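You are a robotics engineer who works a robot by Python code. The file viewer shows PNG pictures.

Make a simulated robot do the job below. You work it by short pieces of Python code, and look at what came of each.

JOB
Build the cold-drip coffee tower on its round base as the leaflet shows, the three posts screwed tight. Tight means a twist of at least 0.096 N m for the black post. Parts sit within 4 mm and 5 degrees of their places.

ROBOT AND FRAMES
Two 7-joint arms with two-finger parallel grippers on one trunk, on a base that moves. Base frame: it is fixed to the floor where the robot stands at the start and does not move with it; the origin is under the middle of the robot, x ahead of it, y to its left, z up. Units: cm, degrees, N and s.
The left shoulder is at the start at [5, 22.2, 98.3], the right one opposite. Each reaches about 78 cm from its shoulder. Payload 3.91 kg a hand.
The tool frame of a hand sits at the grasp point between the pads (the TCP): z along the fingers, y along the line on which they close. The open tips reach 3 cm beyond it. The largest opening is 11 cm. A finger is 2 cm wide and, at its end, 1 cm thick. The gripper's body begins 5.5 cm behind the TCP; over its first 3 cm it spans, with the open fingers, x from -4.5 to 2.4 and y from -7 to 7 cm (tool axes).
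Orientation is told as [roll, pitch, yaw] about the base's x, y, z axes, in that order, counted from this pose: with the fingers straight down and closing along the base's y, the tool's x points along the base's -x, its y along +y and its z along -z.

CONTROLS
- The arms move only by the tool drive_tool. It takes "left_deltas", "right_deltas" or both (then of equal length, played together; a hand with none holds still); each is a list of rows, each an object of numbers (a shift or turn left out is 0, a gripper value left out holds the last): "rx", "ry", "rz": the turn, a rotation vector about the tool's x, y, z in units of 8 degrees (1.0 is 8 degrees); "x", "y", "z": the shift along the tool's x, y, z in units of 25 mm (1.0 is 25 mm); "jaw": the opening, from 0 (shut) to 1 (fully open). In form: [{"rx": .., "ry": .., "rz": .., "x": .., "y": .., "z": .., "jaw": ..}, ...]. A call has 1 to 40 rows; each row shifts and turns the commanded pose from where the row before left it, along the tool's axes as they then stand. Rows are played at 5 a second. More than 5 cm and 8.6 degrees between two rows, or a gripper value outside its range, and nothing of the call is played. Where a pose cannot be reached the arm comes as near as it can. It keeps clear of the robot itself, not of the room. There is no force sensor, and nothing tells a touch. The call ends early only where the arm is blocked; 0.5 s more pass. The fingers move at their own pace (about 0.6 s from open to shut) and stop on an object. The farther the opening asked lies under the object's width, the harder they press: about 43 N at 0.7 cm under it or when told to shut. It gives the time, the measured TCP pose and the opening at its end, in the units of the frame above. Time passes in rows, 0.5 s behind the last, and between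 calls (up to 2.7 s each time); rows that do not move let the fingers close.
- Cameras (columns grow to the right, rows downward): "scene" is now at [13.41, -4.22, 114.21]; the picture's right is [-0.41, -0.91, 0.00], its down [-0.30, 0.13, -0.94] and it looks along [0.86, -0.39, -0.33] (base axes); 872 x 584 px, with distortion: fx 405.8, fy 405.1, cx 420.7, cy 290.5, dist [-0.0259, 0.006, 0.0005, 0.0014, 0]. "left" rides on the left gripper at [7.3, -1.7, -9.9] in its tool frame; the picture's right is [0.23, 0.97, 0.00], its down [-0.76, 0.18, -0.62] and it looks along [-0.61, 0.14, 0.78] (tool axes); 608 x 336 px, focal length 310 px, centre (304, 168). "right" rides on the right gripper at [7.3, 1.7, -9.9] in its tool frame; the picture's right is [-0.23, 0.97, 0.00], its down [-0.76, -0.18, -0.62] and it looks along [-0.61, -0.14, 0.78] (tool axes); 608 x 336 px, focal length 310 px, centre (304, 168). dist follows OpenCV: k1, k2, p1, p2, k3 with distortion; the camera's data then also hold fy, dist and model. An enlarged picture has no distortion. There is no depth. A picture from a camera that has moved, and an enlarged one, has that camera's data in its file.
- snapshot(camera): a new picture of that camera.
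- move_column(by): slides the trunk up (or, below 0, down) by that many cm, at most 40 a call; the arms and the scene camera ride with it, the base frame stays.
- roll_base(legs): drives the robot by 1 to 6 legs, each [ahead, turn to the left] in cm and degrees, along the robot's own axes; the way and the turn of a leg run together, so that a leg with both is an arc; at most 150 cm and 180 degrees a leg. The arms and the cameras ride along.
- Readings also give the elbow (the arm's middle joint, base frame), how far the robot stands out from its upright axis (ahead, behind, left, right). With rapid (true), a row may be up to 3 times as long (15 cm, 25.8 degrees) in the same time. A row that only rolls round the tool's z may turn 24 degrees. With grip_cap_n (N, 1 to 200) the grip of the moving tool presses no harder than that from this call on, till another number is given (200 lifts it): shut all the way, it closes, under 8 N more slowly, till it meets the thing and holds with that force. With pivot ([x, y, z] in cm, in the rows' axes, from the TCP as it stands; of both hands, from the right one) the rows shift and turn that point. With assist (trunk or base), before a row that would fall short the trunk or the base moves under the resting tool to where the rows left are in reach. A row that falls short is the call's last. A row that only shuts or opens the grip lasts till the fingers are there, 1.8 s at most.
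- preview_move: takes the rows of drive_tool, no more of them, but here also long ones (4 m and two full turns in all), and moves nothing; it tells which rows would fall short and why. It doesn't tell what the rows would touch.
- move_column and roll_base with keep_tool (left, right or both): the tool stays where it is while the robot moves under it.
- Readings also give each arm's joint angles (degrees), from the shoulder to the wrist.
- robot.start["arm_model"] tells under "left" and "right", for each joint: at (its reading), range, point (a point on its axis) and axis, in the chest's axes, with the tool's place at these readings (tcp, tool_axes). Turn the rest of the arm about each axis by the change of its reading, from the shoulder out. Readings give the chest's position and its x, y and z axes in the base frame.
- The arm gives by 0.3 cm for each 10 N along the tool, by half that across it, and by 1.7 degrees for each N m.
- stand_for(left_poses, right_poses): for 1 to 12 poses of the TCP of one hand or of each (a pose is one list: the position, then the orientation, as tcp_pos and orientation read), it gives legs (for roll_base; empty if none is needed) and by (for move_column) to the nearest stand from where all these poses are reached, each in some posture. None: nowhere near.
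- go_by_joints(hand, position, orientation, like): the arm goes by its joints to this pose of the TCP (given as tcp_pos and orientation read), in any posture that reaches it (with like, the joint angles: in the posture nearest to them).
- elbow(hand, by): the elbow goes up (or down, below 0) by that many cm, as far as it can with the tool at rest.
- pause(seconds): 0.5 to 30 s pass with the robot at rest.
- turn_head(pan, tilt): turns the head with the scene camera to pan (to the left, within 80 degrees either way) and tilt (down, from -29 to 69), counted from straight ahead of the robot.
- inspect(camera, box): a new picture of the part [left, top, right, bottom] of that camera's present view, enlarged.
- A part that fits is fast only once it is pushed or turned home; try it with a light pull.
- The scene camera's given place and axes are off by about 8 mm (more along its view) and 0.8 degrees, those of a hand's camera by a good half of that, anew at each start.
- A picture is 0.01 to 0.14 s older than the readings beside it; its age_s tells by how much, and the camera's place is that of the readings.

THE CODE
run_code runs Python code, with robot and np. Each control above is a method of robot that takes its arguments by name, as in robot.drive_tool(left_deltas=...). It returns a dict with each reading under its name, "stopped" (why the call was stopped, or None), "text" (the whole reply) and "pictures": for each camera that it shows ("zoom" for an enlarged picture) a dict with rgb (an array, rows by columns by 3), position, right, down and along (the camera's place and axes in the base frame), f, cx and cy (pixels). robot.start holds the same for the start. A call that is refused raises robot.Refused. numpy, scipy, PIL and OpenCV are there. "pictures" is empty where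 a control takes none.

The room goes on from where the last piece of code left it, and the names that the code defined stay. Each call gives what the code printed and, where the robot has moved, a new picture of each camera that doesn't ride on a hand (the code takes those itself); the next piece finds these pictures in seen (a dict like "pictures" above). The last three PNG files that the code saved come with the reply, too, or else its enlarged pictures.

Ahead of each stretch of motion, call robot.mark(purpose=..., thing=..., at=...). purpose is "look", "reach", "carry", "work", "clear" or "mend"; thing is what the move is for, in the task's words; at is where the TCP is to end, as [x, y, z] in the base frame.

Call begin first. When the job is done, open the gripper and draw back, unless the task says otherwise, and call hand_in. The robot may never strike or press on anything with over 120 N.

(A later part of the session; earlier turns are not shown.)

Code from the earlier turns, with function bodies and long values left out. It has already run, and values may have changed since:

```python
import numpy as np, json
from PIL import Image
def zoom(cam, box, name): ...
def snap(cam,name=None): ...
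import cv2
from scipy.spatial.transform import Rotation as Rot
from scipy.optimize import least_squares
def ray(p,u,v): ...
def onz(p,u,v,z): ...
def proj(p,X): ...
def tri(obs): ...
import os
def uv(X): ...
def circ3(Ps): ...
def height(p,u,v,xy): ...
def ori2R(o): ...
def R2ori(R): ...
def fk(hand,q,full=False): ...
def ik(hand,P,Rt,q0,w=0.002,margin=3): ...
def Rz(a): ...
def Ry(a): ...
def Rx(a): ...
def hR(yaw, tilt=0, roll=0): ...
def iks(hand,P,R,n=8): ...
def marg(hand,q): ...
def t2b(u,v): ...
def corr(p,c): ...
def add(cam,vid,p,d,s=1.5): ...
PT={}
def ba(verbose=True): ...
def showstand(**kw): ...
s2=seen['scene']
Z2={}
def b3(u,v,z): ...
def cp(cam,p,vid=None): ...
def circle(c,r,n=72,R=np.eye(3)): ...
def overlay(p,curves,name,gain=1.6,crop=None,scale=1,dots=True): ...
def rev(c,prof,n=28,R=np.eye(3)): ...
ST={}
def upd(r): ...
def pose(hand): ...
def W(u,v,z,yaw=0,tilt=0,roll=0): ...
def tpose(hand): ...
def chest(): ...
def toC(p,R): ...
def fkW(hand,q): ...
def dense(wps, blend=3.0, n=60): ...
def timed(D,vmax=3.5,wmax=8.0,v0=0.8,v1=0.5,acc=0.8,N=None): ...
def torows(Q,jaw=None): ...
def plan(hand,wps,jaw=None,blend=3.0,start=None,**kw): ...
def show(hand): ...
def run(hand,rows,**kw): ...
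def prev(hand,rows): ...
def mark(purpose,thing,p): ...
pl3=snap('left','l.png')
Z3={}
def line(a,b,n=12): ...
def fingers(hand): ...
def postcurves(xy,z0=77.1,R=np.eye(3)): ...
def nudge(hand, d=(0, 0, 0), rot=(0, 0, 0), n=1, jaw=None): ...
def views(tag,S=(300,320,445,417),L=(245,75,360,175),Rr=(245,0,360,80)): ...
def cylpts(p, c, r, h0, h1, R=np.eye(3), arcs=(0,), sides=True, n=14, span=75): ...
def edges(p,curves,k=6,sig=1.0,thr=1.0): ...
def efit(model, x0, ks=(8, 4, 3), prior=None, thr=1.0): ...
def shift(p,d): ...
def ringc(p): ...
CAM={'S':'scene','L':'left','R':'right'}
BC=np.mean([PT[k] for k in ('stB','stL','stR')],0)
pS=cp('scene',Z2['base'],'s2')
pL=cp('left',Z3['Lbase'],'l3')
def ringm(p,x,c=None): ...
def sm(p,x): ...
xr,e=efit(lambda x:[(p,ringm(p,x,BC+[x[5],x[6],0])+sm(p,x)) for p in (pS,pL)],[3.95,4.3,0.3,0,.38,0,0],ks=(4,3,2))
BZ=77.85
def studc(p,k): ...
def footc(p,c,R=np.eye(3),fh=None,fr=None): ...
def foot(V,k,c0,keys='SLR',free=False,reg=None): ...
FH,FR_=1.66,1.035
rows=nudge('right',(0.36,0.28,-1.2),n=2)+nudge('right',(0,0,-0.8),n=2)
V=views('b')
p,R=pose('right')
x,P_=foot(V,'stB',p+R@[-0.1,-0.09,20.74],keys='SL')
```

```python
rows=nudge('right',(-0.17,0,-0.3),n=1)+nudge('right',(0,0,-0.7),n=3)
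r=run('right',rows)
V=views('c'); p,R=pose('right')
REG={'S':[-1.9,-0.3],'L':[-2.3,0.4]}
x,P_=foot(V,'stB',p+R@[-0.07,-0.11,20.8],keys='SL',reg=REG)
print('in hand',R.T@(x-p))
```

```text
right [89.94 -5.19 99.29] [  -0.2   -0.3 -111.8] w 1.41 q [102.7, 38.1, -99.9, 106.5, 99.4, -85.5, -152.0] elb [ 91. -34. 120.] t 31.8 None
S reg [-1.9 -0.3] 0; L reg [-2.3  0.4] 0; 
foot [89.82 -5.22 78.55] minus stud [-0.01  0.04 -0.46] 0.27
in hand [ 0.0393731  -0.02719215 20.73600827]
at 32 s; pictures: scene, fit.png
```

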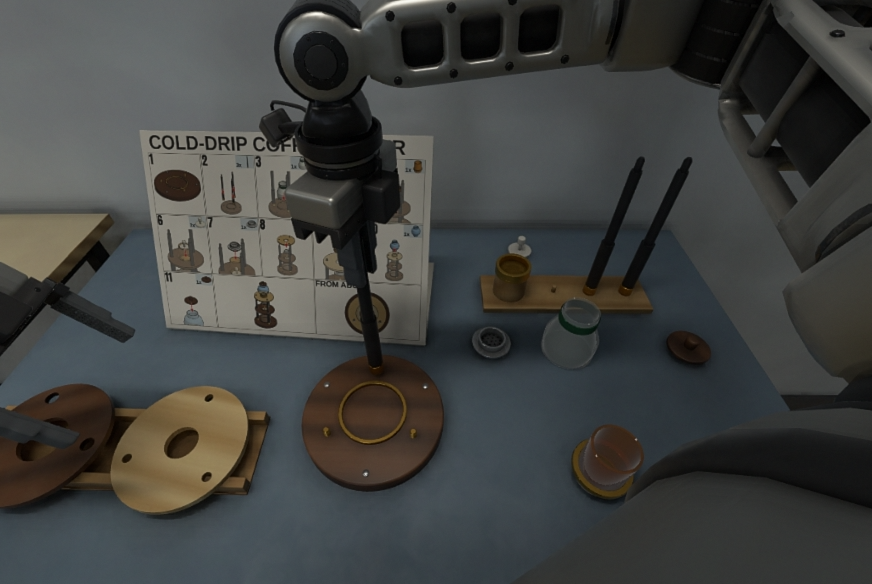

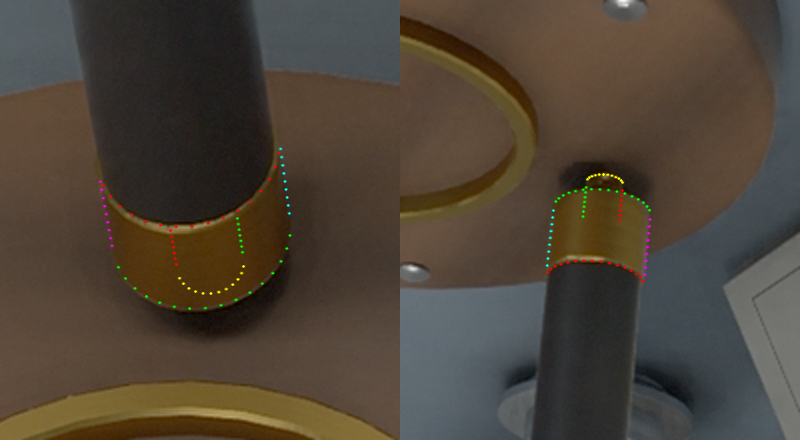

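```python
mark('work','the first post',pose('right')[0]-[0,0,0.4])
rows=nudge('right',(0,0,-0.4),n=2)
r=run('right',rows)
V=views('c'); p,R=pose('right')
def regS(V):
    p=cp('scene',V['S'])
    # register on the ring's outer/inner top edges
    d,e=efit(lambda x:[(shift(p,x),[circle(np.r_[BC[:2],78.25],4.35,80),circle(np.r_[BC[:2],78.28],4.0,80)])],[0,0],ks=(3,2),prior=[20,20]); return d
x,P_=foot(V,'stB',p+R@[0,-0.05,20.75],keys='SL',reg=REG)
print('gap',x[2]-BZ,'in hand',R.T@(x-p), V['S']['position'],V['S']['along'])
```

```text
right [89.85 -5.2  99.13] [  -0.1   -0.5 -111.8] w 1.41 q [102.4, 38.1, -100.0, 106.6, 99.1, -85.4, -151.8] elb [ 91. -34. 120.] t 32.6 None
S reg [-1.9 -0.3] 0; L reg [-2.3  0.4] 0; 
foot [89.85 -5.27 78.32] minus stud [ 0.02 -0.01 -0.69] 0.26
gap 0.4737013853134471 in hand [ 0.11692851  0.06300927 20.80599218] [ 52.64 -29.53 126.8 ] [ 0.6759 -0.2062 -0.7076]
at 33 s; pictures: scene, fit.png
```

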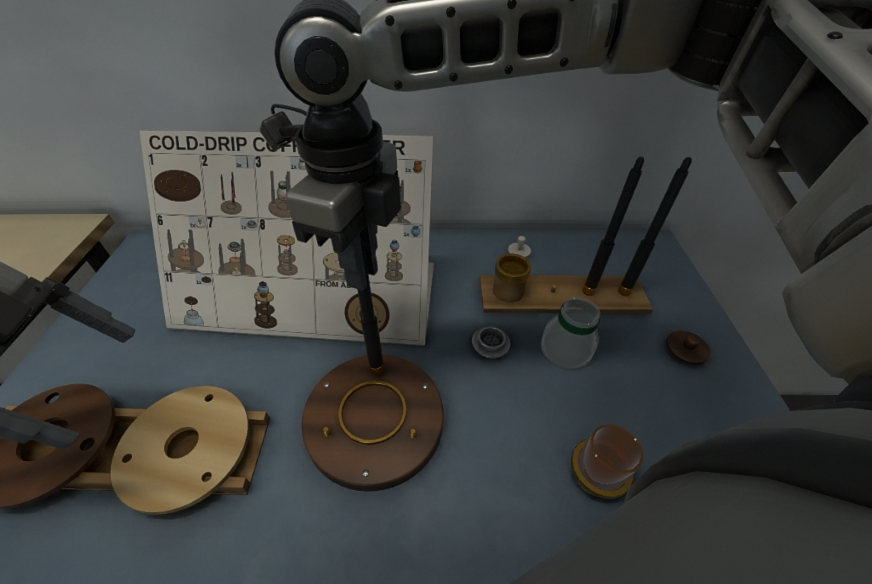

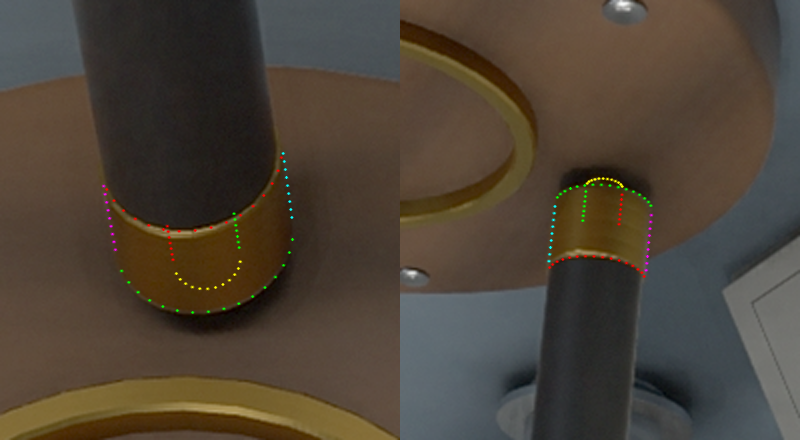

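```python
def rollrows(deg,step=23.9):
    n=int(np.ceil(abs(deg)/step))+1; a=np.ones(n); a[0]=a[-1]=0.5; a*=deg/a.sum()
    return [{'rz':float(x/8)} for x in a]
def gap(k='stB'):
    global V
    V=views('c'); x,P_=foot(V,k,np.r_[PT[k][:2],BZ+GAP[0]],keys='SL',reg=REG); GAP[0]=x[2]-BZ; print('gap',round(GAP[0],3)); return x
GAP=[0.4]
r=run('right',rollrows(310))
x=gap()
```

```text
right [89.89 -5.22 98.95] [  0.    0.  -62.2] w 1.41 q [118.9, 33.2, -121.1, 107.0, 110.1, -70.6, 155.0] elb [ 89. -33. 127.] t 35.9 None
S reg [-1.9 -0.3] 0; L reg [-2.3  0.4] 0; 
foot [89.85 -5.26 78.2 ] minus stud [ 0.02  0.   -0.81] 0.46
gap 0.351
at 36 s; pictures: scene, fit.png
```

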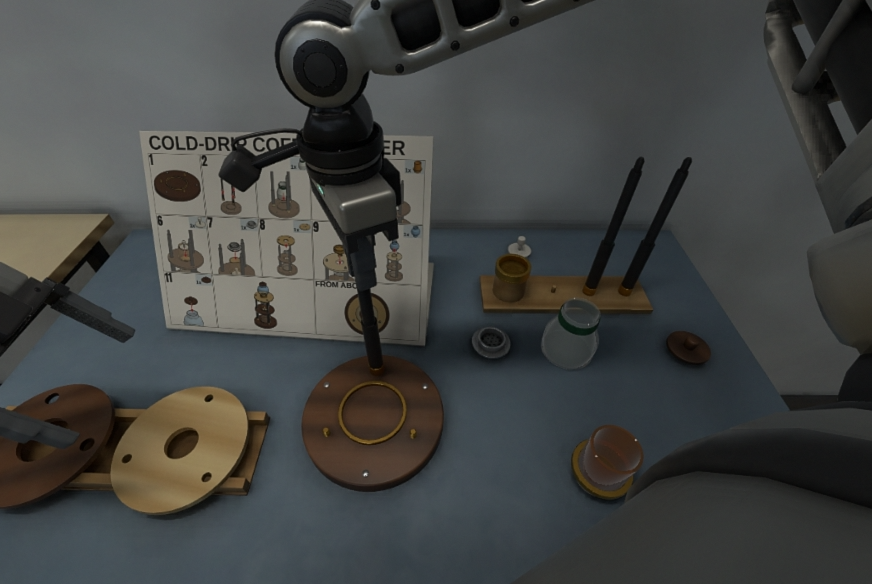

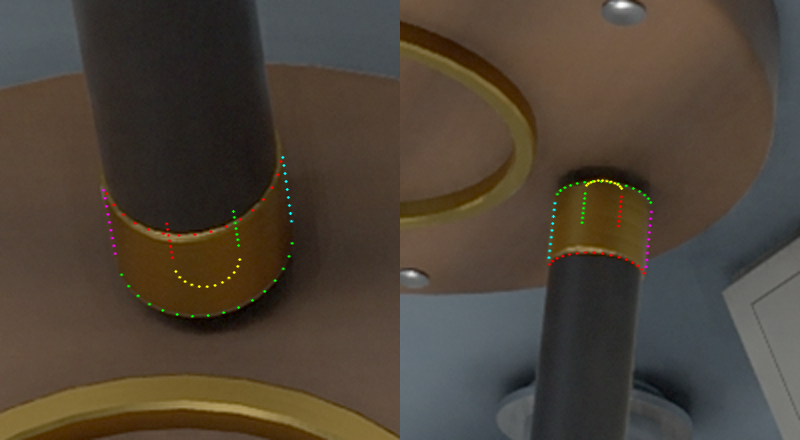

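```python
def gapL(k,box=None,g0=None):
    if box is None:
        c=proj(cp('left',pl3),[np.r_[PT[k][:2],BZ+0.8]])[0]; box=[int(c[0]-50),int(c[1]-28),int(c[0]+51),int(c[1]+28)]
    z=zoom('left',box,'z1.png'); os.remove('z1.png'); p=shift(cp('left',z),np.array(REG['L'])*z['f']/V['L']['f'])
    best=None
    for g in ([0.05,0.2,0.35,0.5] if g0 is None else [g0]):
        x,e=efit(lambda x:[(p,footc(p,np.r_[PT[k][:2]+t2b(x[1],0),BZ+x[0]]))],[g,0],ks=(5,3,2))
        if best is None or e<best[1]: best=(x,e)
    x,e=best; c=np.r_[PT[k][:2]+t2b(x[1],0),BZ+x[0]]
    overlay(p,footc(p,c),'fit.png',crop=(204,68,404,268),scale=3)
    print('gap %.3f du %.2f res %.2f'%(x[0],x[1],e)); return x[0],z
g,zA=gapL('stB')
def stroke(back=310,fwd=310,dz=0.12):
    rows=[{'jaw':0.23}]+rollrows(-back)+[{'jaw':0.0}]
    rows+=[{'rz':1.0,'z':dz/2.5}]+rollrows(fwd-8)
    return run('right',rows)
r=stroke()
g,zB=gapL('stB')
```

```text
gap 0.336 du 0.00 res 0.18
right [89.94 -5.1  98.86] [  0.   0. -62.] w 1.41 q [117.8, 33.5, -119.8, 107.0, 109.0, -71.3, 155.3] elb [ 90. -32. 126.] t 43.7 None
gap 0.251 du 0.00 res 0.22
at 44 s; pictures: scene, fit.png
```

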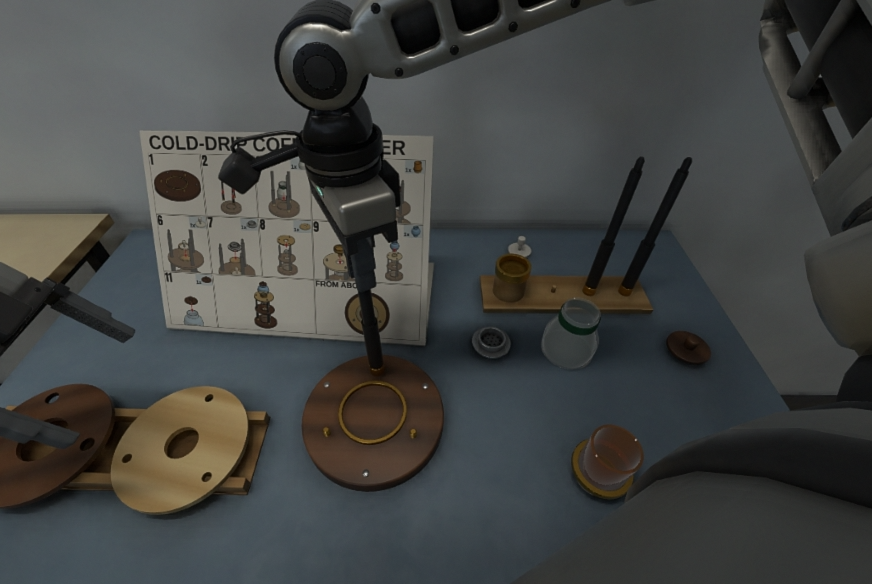

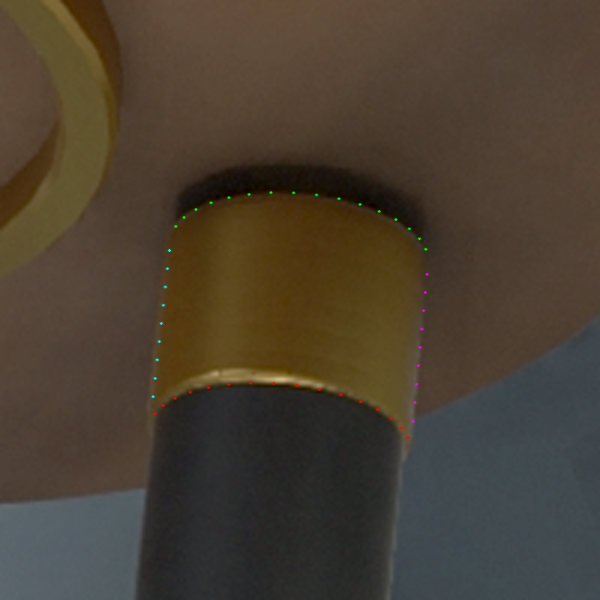

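```python
def align(a,b,box):
    x0,y0,x1,y1=box
    A=cv2.cvtColor(a['rgb'],cv2.COLOR_RGB2GRAY).astype(np.float32)[y0:y1,x0:x1]; B=cv2.cvtColor(b['rgb'],cv2.COLOR_RGB2GRAY).astype(np.float32)[y0:y1,x0:x1]
    M=np.eye(2,3,dtype=np.float32); cc,M=cv2.findTransformECC(A,B,M,cv2.MOTION_TRANSLATION,(3,100,1e-6),None,5)
    return M[:,2].round(2),round(cc,3)
def rel(a,b): return 'static',align(a,b,(20,20,240,170)),'foot',align(a,b,(250,150,355,225))
print(rel(zA,zB), 'px/cm', np.linalg.norm(np.diff(proj(cp('left',zB),[PT['stB'],PT['stB']-[0,0,1]]),axis=0)))
r=stroke(dz=0.11)
g,zC=gapL('stB'); print(rel(zB,zC))
```

```text
('static', (array([0.38, 1.73], dtype=float32), 0.991), 'foot', (array([ 1.08, -2.05], dtype=float32), 0.99)) px/cm 37.56560931101999
right [89.96 -5.13 98.83] [ -0.1  -0.1 -61.9] w 1.42 q [117.2, 33.7, -119.3, 107.0, 108.5, -71.7, 155.4] elb [ 90. -33. 127.] t 51.3 None
gap 0.159 du 0.01 res 0.17
('static', (array([-0.38,  0.22], dtype=float32), 0.985), 'foot', (array([ 0.11, -4.06], dtype=float32), 0.989))
at 51 s; pictures: scene, fit.png
```

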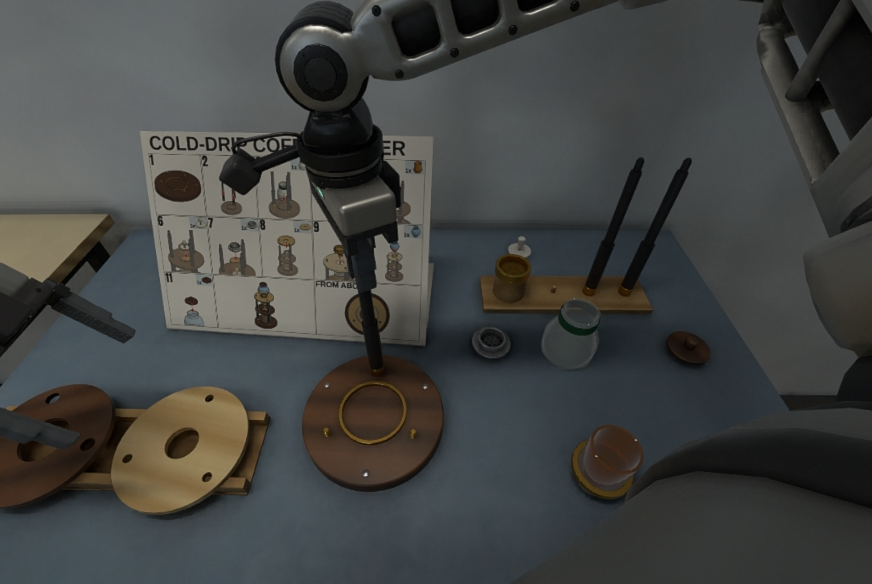

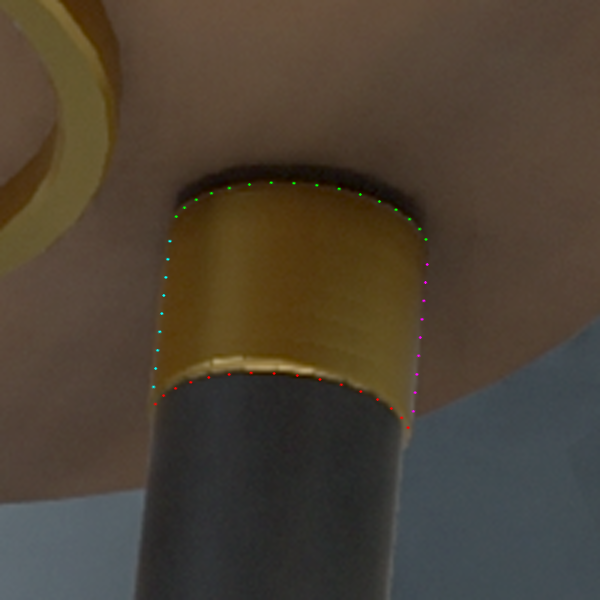

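```python
r=stroke(dz=0.11)
g,zD=gapL('stB'); print(rel(zC,zD))
```

```text
right [89.9  -5.01 98.39] [  0.   -0.1 -61.8] w 1.42 q [116.8, 33.7, -119.0, 107.0, 108.2, -71.8, 155.6] elb [ 90. -33. 126.] t 58.9 None
gap 0.059 du 0.01 res 0.28
('static', (array([ 1.21, -0.61], dtype=float32), 0.996), 'foot', (array([ 1.17, -4.58], dtype=float32), 0.988))
at 59 s; pictures: scene, fit.png
```

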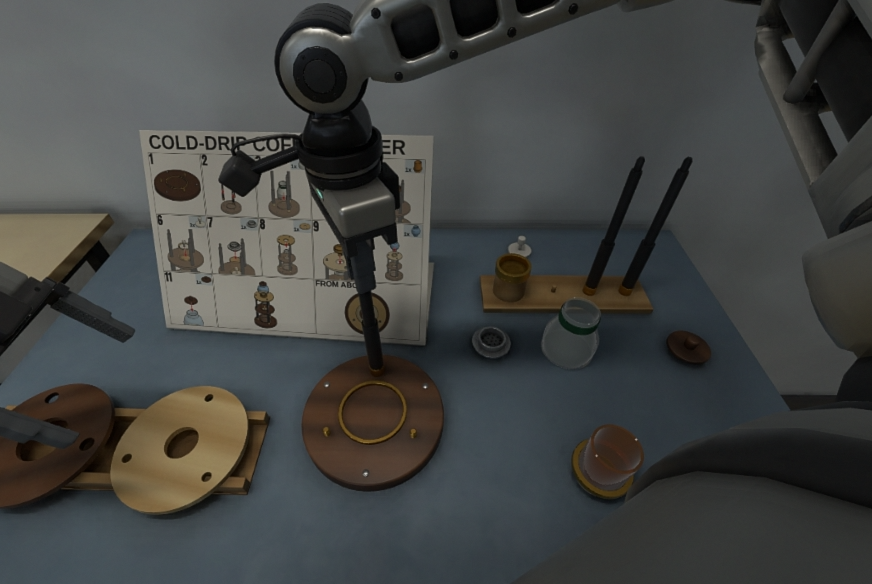

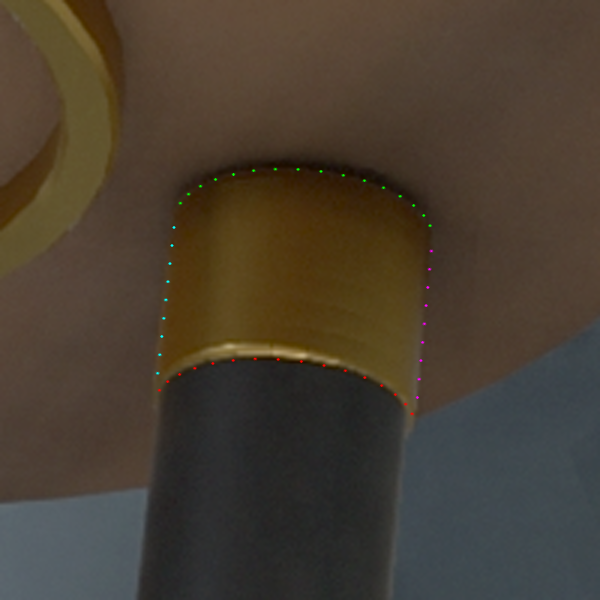

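```python
def handpic():
    return zoom('right',[60,0,560,140],'hp.png')
hA=handpic(); qA=ST['right_joint angles']
r=stroke(dz=0.05)
g,zE=gapL('stB'); print(rel(zD,zE))
hB=handpic(); print(align(hA,hB,(0,0,200,150)),align(hA,hB,(420,0,608,100)), hB['f'])
```

```text
right [90.   -5.11 98.51] [ -0.2   0.1 -61.6] w 1.39 q [116.7, 34.0, -118.9, 107.0, 108.2, -71.8, 155.1] elb [ 90. -33. 126.] t 66.5 None
gap -0.019 du 0.00 res 0.23
('static', (array([-0.39,  0.07], dtype=float32), 0.991), 'foot', (array([ 0.11, -2.66], dtype=float32), 0.99))
(array([-0.46, -1.3 ], dtype=float32), 0.966) (array([-0.05,  0.66], dtype=float32), 0.998) 376.9
at 66 s; pictures: scene, fit.png, hp.png
```

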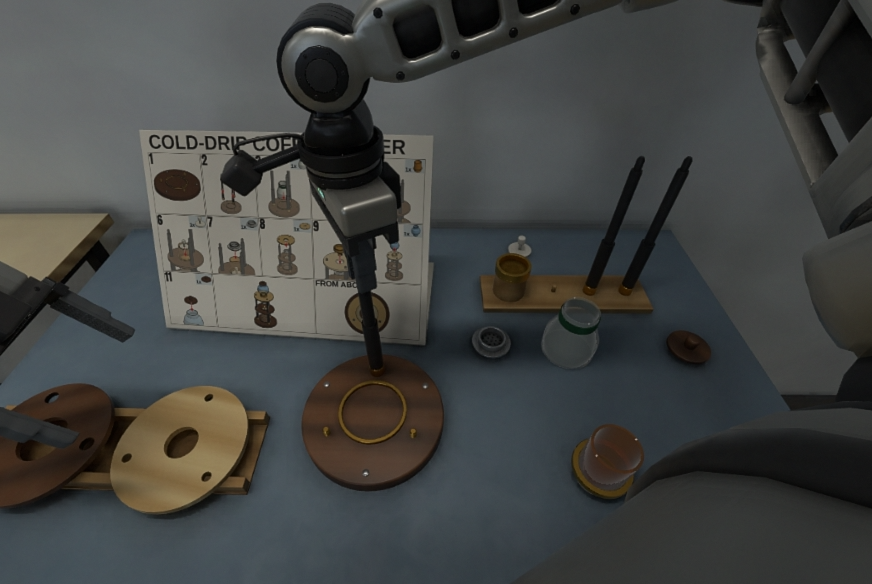

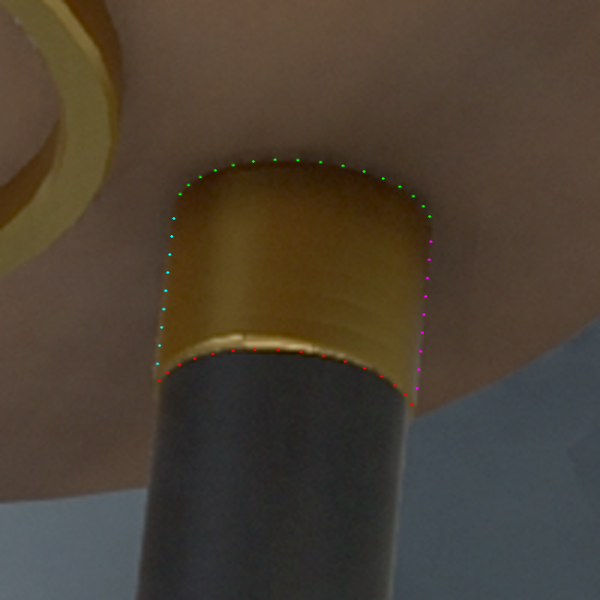

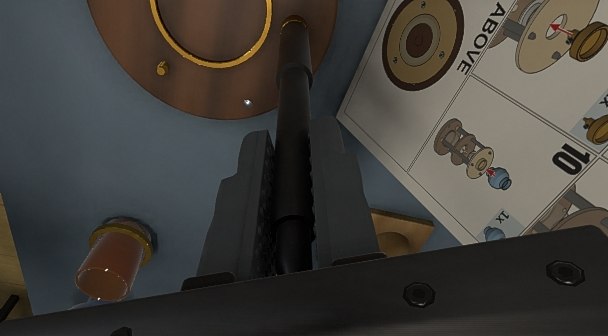

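```python
def twist(a,b):
    # rotation of the hand about the tool axis between two hand pictures, from the table plane
    A=cv2.cvtColor(a['rgb'],cv2.COLOR_RGB2GRAY); B=cv2.cvtColor(b['rgb'],cv2.COLOR_RGB2GRAY)
    m=np.zeros_like(A); m[:230]=255; m[:,170:400]=0; m[:105,170:260]=255; m[:105,330:400]=255
    f0=cv2.goodFeaturesToTrack(cv2.GaussianBlur(A,(0,0),1),150,0.03,8,mask=m)
    f1,ok,_=cv2.calcOpticalFlowPyrLK(A,B,f0,None,winSize=(21,21),maxLevel=1)
    f0=f0[ok[:,0]==1,0]; f1=f1[ok[:,0]==1,0]
    pa=cp('right',a); X=np.array([onz(pa,u,v,79) for u,v in f0]); p,R=pose('right')
    def f(x):
        Rr=Rot.from_rotvec(np.radians(x[:3])).as_matrix()
        return np.r_[(proj(pa,(X-p-x[3:])@Rr+p)-f1).ravel()/0.1,x[3:]/0.05,x[:2]/0.1]
    s=least_squares(f,np.zeros(6),loss='soft_l1'); return s.x.round(3),len(f0)
mark('clear','the first post',pose('right')[0]+[0,0,9])
r=run('right',[{'jaw':0.3}])
hC=handpic(); print(twist(hB,hC), twist(hA,hB)); os.remove('hp.png')
g,zF=gapL('stB'); print(rel(zE,zF))
```

```text
right [89.96 -5.09 98.28] [ -0.4  -0.4 -61.7] w 3.32 q [116.6, 33.6, -119.0, 106.8, 108.2, -72.1, 155.3] elb [ 90. -33. 126.] t 67.0 None
(array([-0.186,  0.296, -0.158,  0.064, -0.118, -0.08 ]), 74) (array([-0.07 ,  0.09 ,  0.233,  0.061, -0.021, -0.066]), 73)
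gap -0.022 du 0.00 res 0.24
('static', (array([-0.07,  0.28], dtype=float32), 0.989), 'foot', (array([0.06, 0.52], dtype=float32), 0.994))
at 67 s; pictures: scene, fit.png
```

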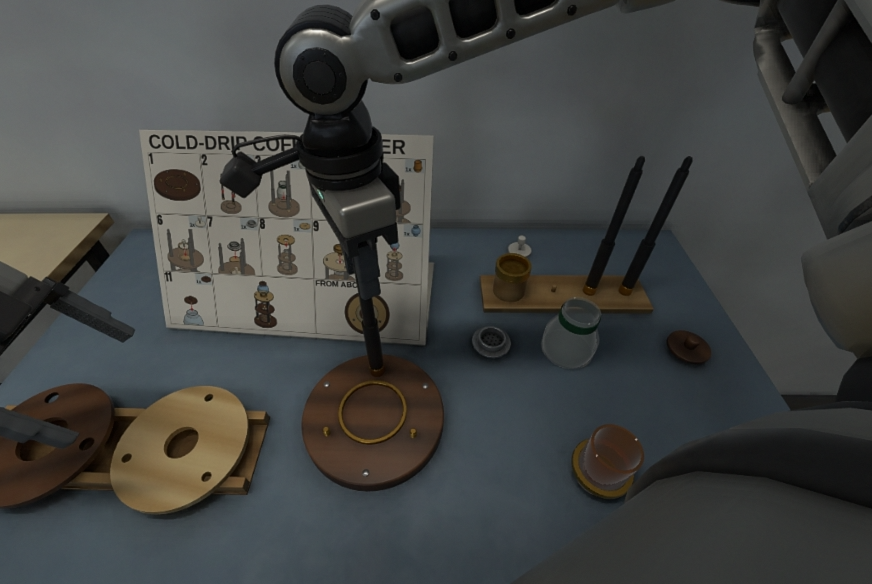

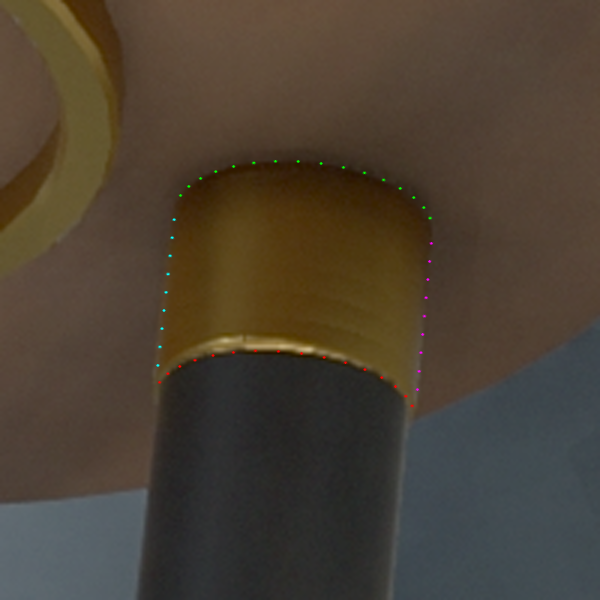

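```python
mark('work','the first post',pose('right')[0])
rows=rollrows(-305)+[{'jaw':0.0}]+[{'rz':0.8},{'rz':1.0},{'rz':1.0},{'rz':0.6}]
r=run('right',rows,grip_cap_n=200)
hB=handpic()
g,zG=gapL('stB'); print(rel(zF,zG))
mark('clear','the first post',pose('right')[0]+[0,0,9])
r=run('right',[{'jaw':0.3}])
hC=handpic(); print(twist(hB,hC))
```

```text
right [89.95 -5.08 98.33] [   0.    -0.2 -143.5] w 1.43 q [101.8, 38.1, -100.4, 106.8, 98.3, -84.6, -119.8] elb [ 91. -34. 120.] t 71.8 None
gap -0.032 du 0.00 res 0.24
('static', (array([-0.45, -0.57], dtype=float32), 0.985), 'foot', (array([-0.54, -0.77], dtype=float32), 0.986))
right [89.94 -5.08 98.32] [   0.1   -0.4 -144.1] w 3.3 q [101.8, 38.1, -100.4, 106.8, 98.3, -84.6, -119.4] elb [ 91. -34. 120.] t 72.3 None
(array([ 0.024,  0.109, -0.452,  0.035, -0.016, -0.015]), 17)
at 72 s; pictures: scene, fit.png, hp.png
```

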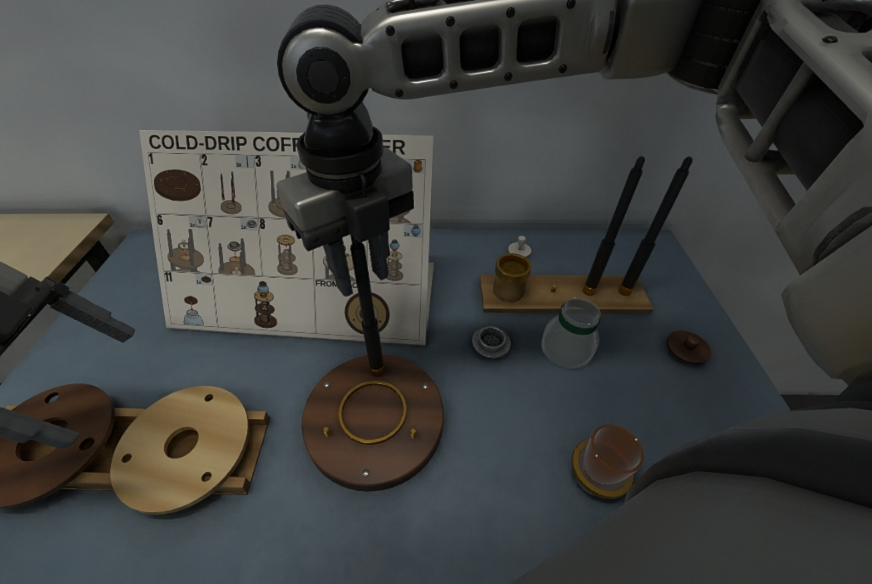

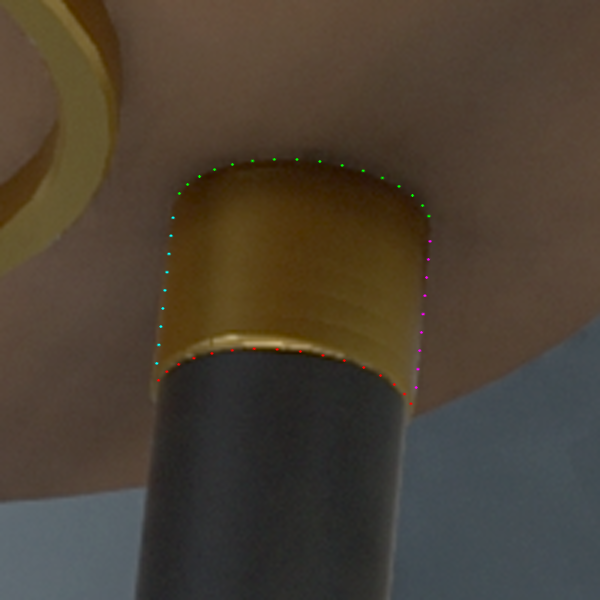

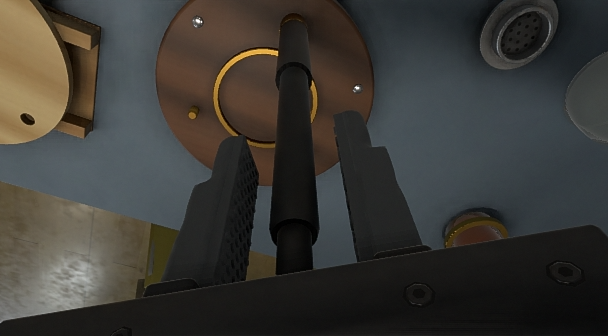

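```python
u0=uv(pose('right')[0]); p2=uv(PT['p2t'])
wps=[W(u0[0],u0[1],109,216),W(p2[0],p2[1],109,180),W(p2[0],p2[1],97.8,180)]
rows,Q=plan('right',wps,blend=3.5,vmax=3.5,v0=0.7,v1=0.4,acc=0.6)
print([tuple(uv(q[0]).round(1).tolist()) for q in Q])
mark('reach','the second post',Q[-1][0])
r=run('right',rows)
def checkpost(k):
    z=zoom('right',[200,0,420,240],'z1.png'); p=cp('right',z)
    def m(x):
        c=np.r_[PT[k][:2]+x[:2],77.0]
        return [(p,cylpts(p,c,0.7,14,21.5,arcs=((22.35,0.62,'near'),(10.35,1.0,'near')),n=16)+cylpts(p,c,FR_,0,1,arcs=(0,),sides=False))]
    x,e=efit(m,[0,0],ks=(8,4,3)); X=np.r_[PT[k][:2]+x,97.8]
    overlay(p,m(x)[0][1],'z1.png',scale=1.5)
    d=uv(X)-uv(pose('right')[0]); print('post minus tcp',d.round(2),round(e,2)); return d
d=checkpost('p2t')
```

```text
[(89.9, -5.1, 98.3), (89.9, -5.1, 99.3), (89.9, -5.1, 100.8), (89.9, -5.1, 102.9), (89.9, -5.1, 105.6), (90.5, -6.2, 108.5), (92.0, -9.2, 109.0), (93.5, -12.3, 109.0), (95.0, -15.4, 109.0), (96.5, -18.4, 109.0), (98.0, -21.5, 109.0), (99.5, -24.6, 109.0), (101.0, -27.6, 109.0), (102.5, -30.7, 109.0), (104.0, -33.8, 109.0), (105.5, -36.8, 108.9), (106.6, -39.0, 106.9), (106.6, -39.2, 104.0), (106.6, -39.2, 101.6), (106.6, -39.2, 99.7), (106.6, -39.2, 98.5), (106.6, -39.2, 97.8)]
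right [106.85 -39.06  98.21] [   0.1   -0.1 -179.8] w 3.3 q [103.4, 81.5, -101.5, 85.9, 91.8, -92.0, -146.8] elb [ 82. -53. 117.] t 76.8 None
post minus tcp [-0.14  0.01 -0.41] 0.51
at 77 s; pictures: scene, z1.png
```

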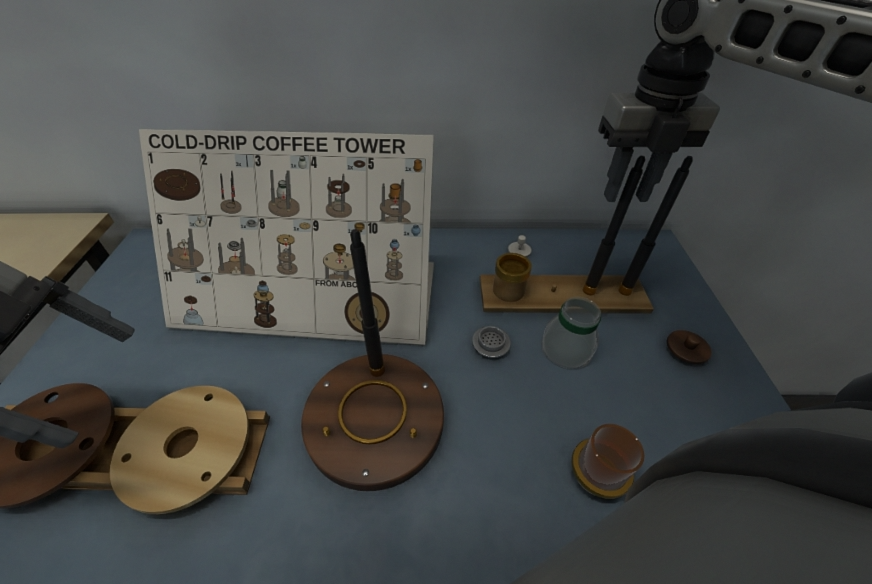

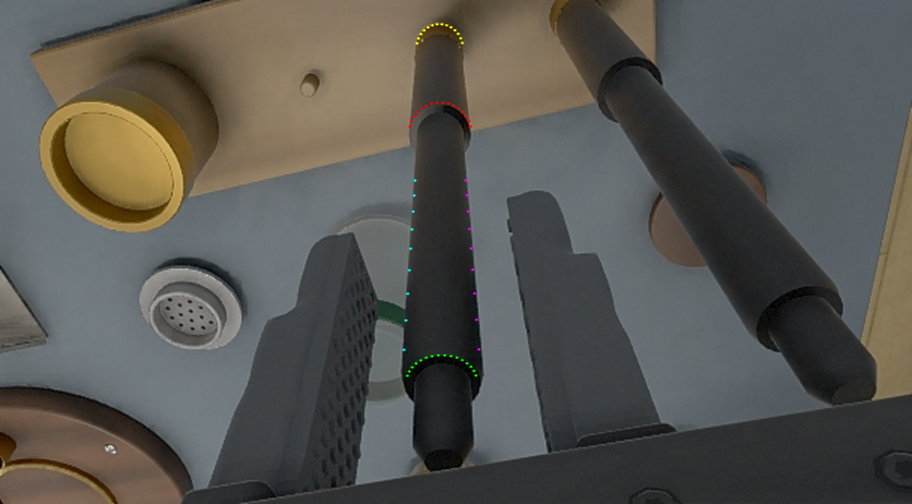

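```python
r=run('right',nudge('right',(-0.14,0.0,-0.35))+[{'jaw':0.0}])
u0=uv(pose('right')[0]); sR=uv(PT['stR'])
wps=[W(u0[0],u0[1],108,180),W(sR[0]+3,sR[1]-3.3,107,258),W(sR[0],sR[1],103.5,266),W(sR[0],sR[1],100.7,266)]
rows,Q=plan('right',wps,blend=[4,4,1.5],vmax=3.0,v0=0.4,v1=0.3,acc=0.5)
mark('carry','the second post',Q[-1][0])
r=run('right',rows)
def views2(k):
    c=proj(cp('scene',s2),[PT[k]])[0]; S=[int(c[0]-72),int(c[1]-55),int(c[0]+73),int(c[1]+42)]
    c=proj(cp('left',pl3),[PT[k]])[0]; L=[int(c[0]-50),int(c[1]-24),int(c[0]+51),int(c[1]+32)]
    return {'S':zoom('scene',S,'z1.png'),'L':zoom('left',L,'z2.png')}
V2=views2('stR'); p,R=pose('right')
x,P_=foot(V2,'stR',p+R@[0,0,20.8],keys='SL')
print('in hand',R.T@(x-p))
```

```text
right [106.69 -39.18  97.8 ] [   0.    -0.1 -179.8] w 1.41 q [103.0, 81.9, -101.5, 86.4, 91.8, -91.5, -146.7] elb [ 81. -54. 116.] t 77.5 None
right [ 80.49 -10.56 100.44] [  0.2   0.2 -94.1] w 1.41 q [107.4, 45.0, -98.2, 131.6, 101.7, -85.0, -151.6] elb [ 90. -37. 122.] t 82.3 None
S reg [-0.1  0.4] 0.77; L reg [-5.6  1.7] 0.19; 
foot [ 80.46 -10.44  79.47] minus stud [-0.09  0.14  0.46] 0.52
in hand [ 0.04556154 -0.11980278 20.9745477 ]
at 82 s; pictures: scene, fit.png
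```

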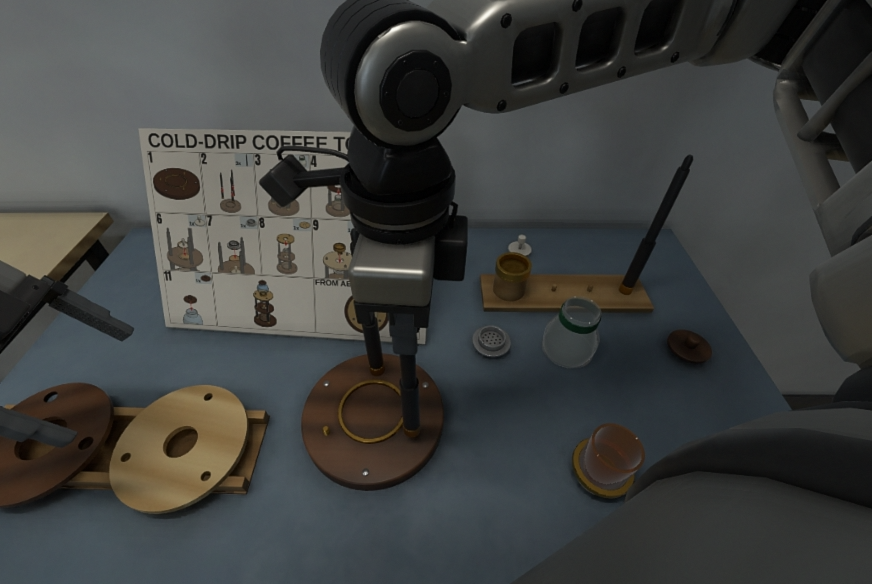

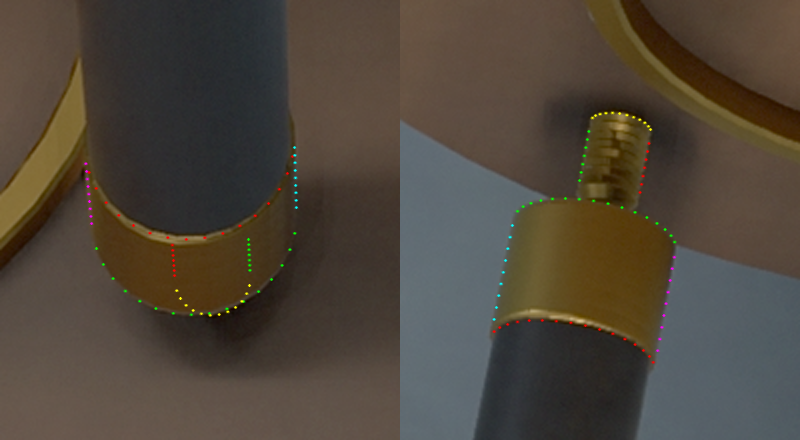

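```python
def regS(k='stL'):
    c=proj(cp('scene',s2),[PT[k]])[0]; z=zoom('scene',[int(c[0]-72),int(c[1]-55),int(c[0]+73),int(c[1]+42)],'z1.png'); os.remove('z1.png')
    p=cp('scene',z); d,e=efit(lambda x:[(shift(p,x),studc(p,k)+[circle(PT[k],0.29,20)])],[0,0],ks=(6,3),prior=[20,20]); return d
dS=regS(); print(dS)
x,P_=foot(V2,'stR',x,keys='SL',reg={'S':dS})
```

```text
[-0.53002672 -0.82508686]
S reg [-0.5 -0.8] 0; L reg [-5.6  1.7] 0.19; 
foot [ 80.45 -10.45  79.46] minus stud [-0.09  0.13  0.45] 0.5
at 82 s; pictures: fit.png
```

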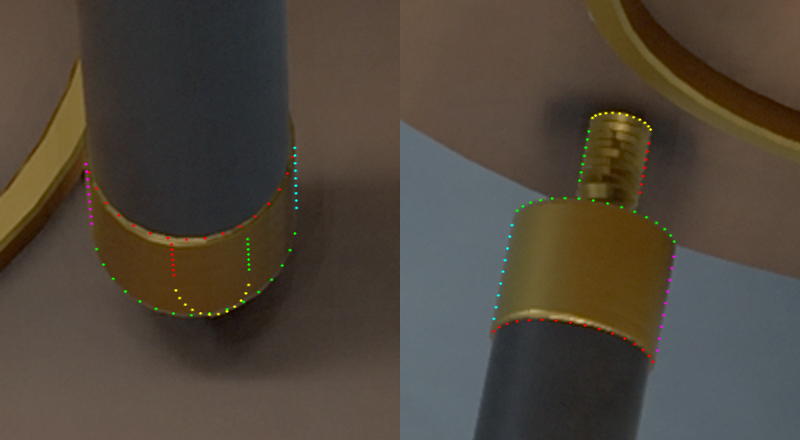

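```python
REG={'S':dS,'L':[-5.6,1.7]}; V=V2
rows=nudge('right',(0.09,-0.13,-0.25))+nudge('right',(0,0,-1.03),n=4)
r=run('right',rows)
V2=views2('stR'); x,P_=foot(V2,'stR',np.r_[PT['stR'][:2],78.35],keys='SL',reg={'S':regS(),'L':REG['L']}); print('gap',x[2]-BZ)
```

```text
right [ 80.64 -10.43  99.28] [  0.1   0.1 -94.1] w 1.41 q [105.9, 45.1, -99.2, 131.7, 99.6, -84.2, -151.6] elb [ 90. -38. 121.] t 83.7 None
S reg [-0.8 -0.4] 0; L reg [-5.6  1.7] 0; 
foot [ 80.55 -10.59  78.33] minus stud [ 0.   -0.   -0.67] 0.31
gap 0.48259838606318795
at 84 s; pictures: scene, fit.png
```

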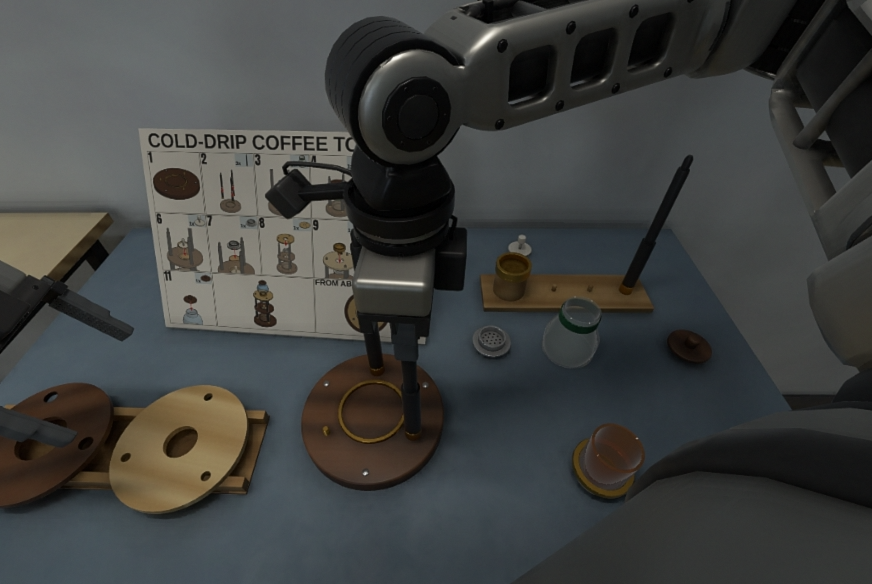

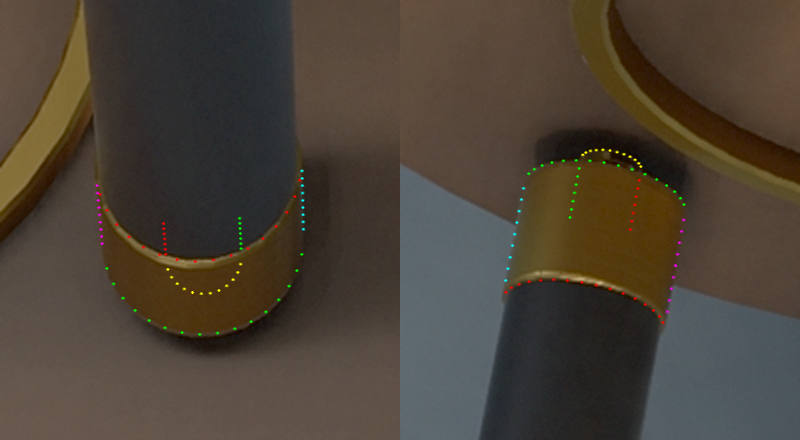

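```python
mark('work','the second post',pose('right')[0]-[0,0,0.5])
g,zA=gapL('stR',g0=0.48)
r=run('right',rollrows(310))
g,zB=gapL('stR',g0=0.37)
def rel(a,b,sb=(330,20,600,150)): 
    s=align(a,b,sb)[0]; f=align(a,b,(255,150,350,225))[0]; return s,f,(f-s).round(2)
print(rel(zA,zB))
```

```text
gap 0.482 du 0.00 res 0.24
right [ 80.68 -10.58  99.04] [  0.    0.1 -44.3] w 1.41 q [122.7, 41.1, -117.9, 131.8, 105.3, -70.6, 155.5] elb [ 89. -37. 127.] t 86.9 None
gap 0.377 du -0.00 res 0.25
(array([1.83, 2.47], dtype=float32), array([ 0.7 , -2.65], dtype=float32), array([-1.13, -5.12], dtype=float32))
at 87 s; pictures: scene, fit.png
```

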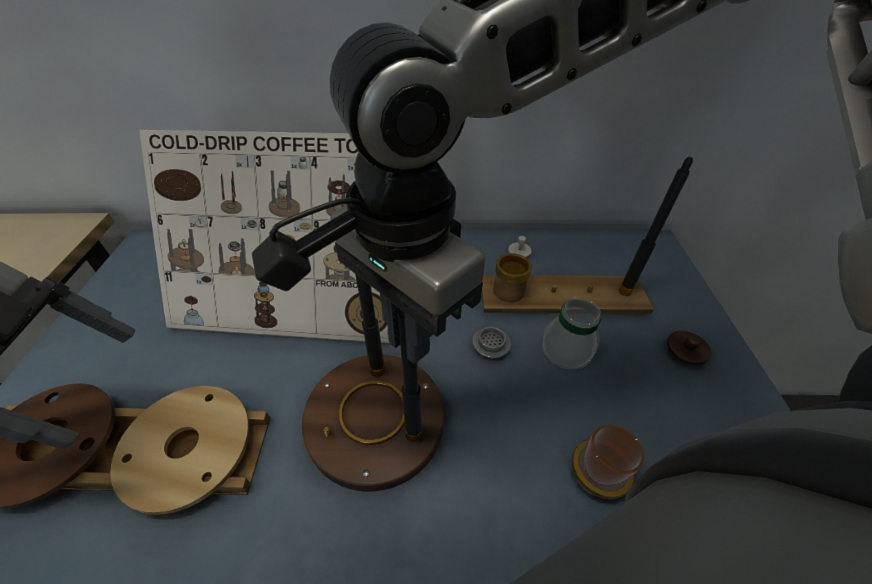

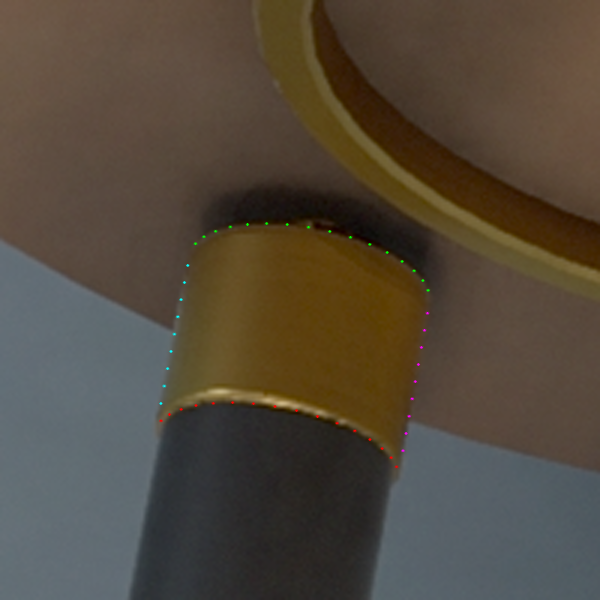

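```python
zp=zB
for i in range(3):
    r=stroke(dz=0.11)
    if r['stopped']: break
    g,zn=gapL('stR',g0=g-0.11); print(rel(zp,zn)); zp=zn
hA=handpic(); os.remove('hp.png')
```

```text
right [ 80.56 -10.65  99.15] [  0.   -0.3 -44.3] w 1.4 q [121.8, 41.2, -117.4, 131.6, 104.7, -71.1, 155.7] elb [ 89. -37. 127.] t 94.5 None
gap 0.261 du -0.00 res 0.24
(array([ 0.63, -1.49], dtype=float32), array([ 1.26, -4.99], dtype=float32), array([ 0.63, -3.5 ], dtype=float32))
right [ 80.72 -10.65  98.98] [  0.2   0.1 -44.2] w 1.41 q [120.7, 41.5, -116.7, 131.8, 103.9, -71.5, 156.0] elb [ 89. -37. 127.] t 102.0 None
gap 0.159 du -0.00 res 0.25
(array([-1.09,  0.96], dtype=float32), array([-0.3 , -3.01], dtype=float32), array([ 0.79, -3.97], dtype=float32))
right [ 80.82 -10.65  98.77] [  0.1  -0.2 -44.1] w 1.41 q [120.8, 41.4, -116.6, 131.7, 104.1, -71.7, 155.8] elb [ 89. -37. 127.] t 109.4 None
gap 0.046 du -0.01 res 0.33
(array([ 0.62, -1.24], dtype=float32), array([ 1.31, -4.88], dtype=float32), array([ 0.69, -3.64], dtype=float32))
at 109 s; pictures: scene, fit.png
```

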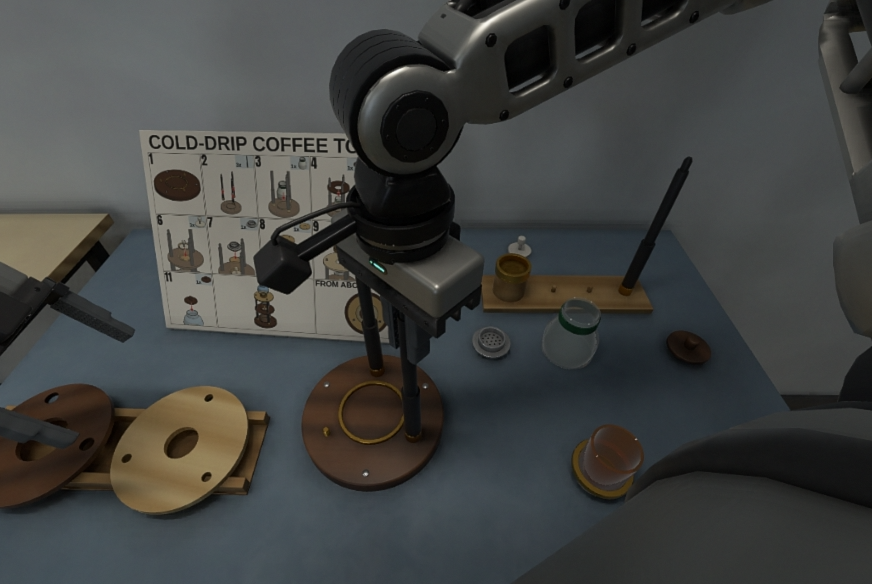

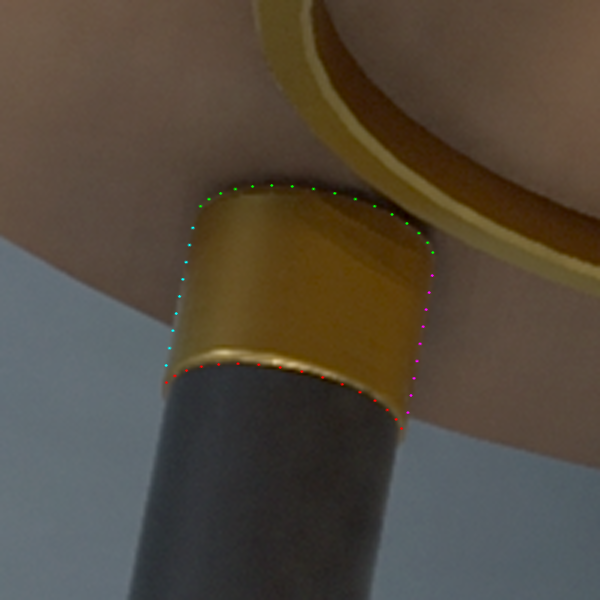

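```python
def laststroke(k,back=310,fwd=225):
    global zp
    rows=[{'jaw':0.23}]+rollrows(-back)+[{'jaw':0.0}]+[{'rz':1.0,'z':0.05/2.5}]+rollrows(fwd-8)+[{'rz':1.0}]*4+[{'rz':0.6}]
    r=run('right',rows)
    g,zn=gapL(k,g0=0.0); print(rel(zp,zn)); zp=zn
    return handpic()
hB=laststroke('stR')
```

```text
right [ 80.3  -10.52  98.76] [ 0.2 -0.2  4.9] w 1.4 q [117.4, 42.5, -113.0, 132.2, 102.4, -74.0, 108.2] elb [ 90. -37. 125.] t 117.2 None
gap -0.149 du 0.03 res 0.27
(array([2.46, 1.43], dtype=float32), array([ 2.59, -1.54], dtype=float32), array([ 0.13, -2.97], dtype=float32))
at 117 s; pictures: scene, fit.png, hp.png
```

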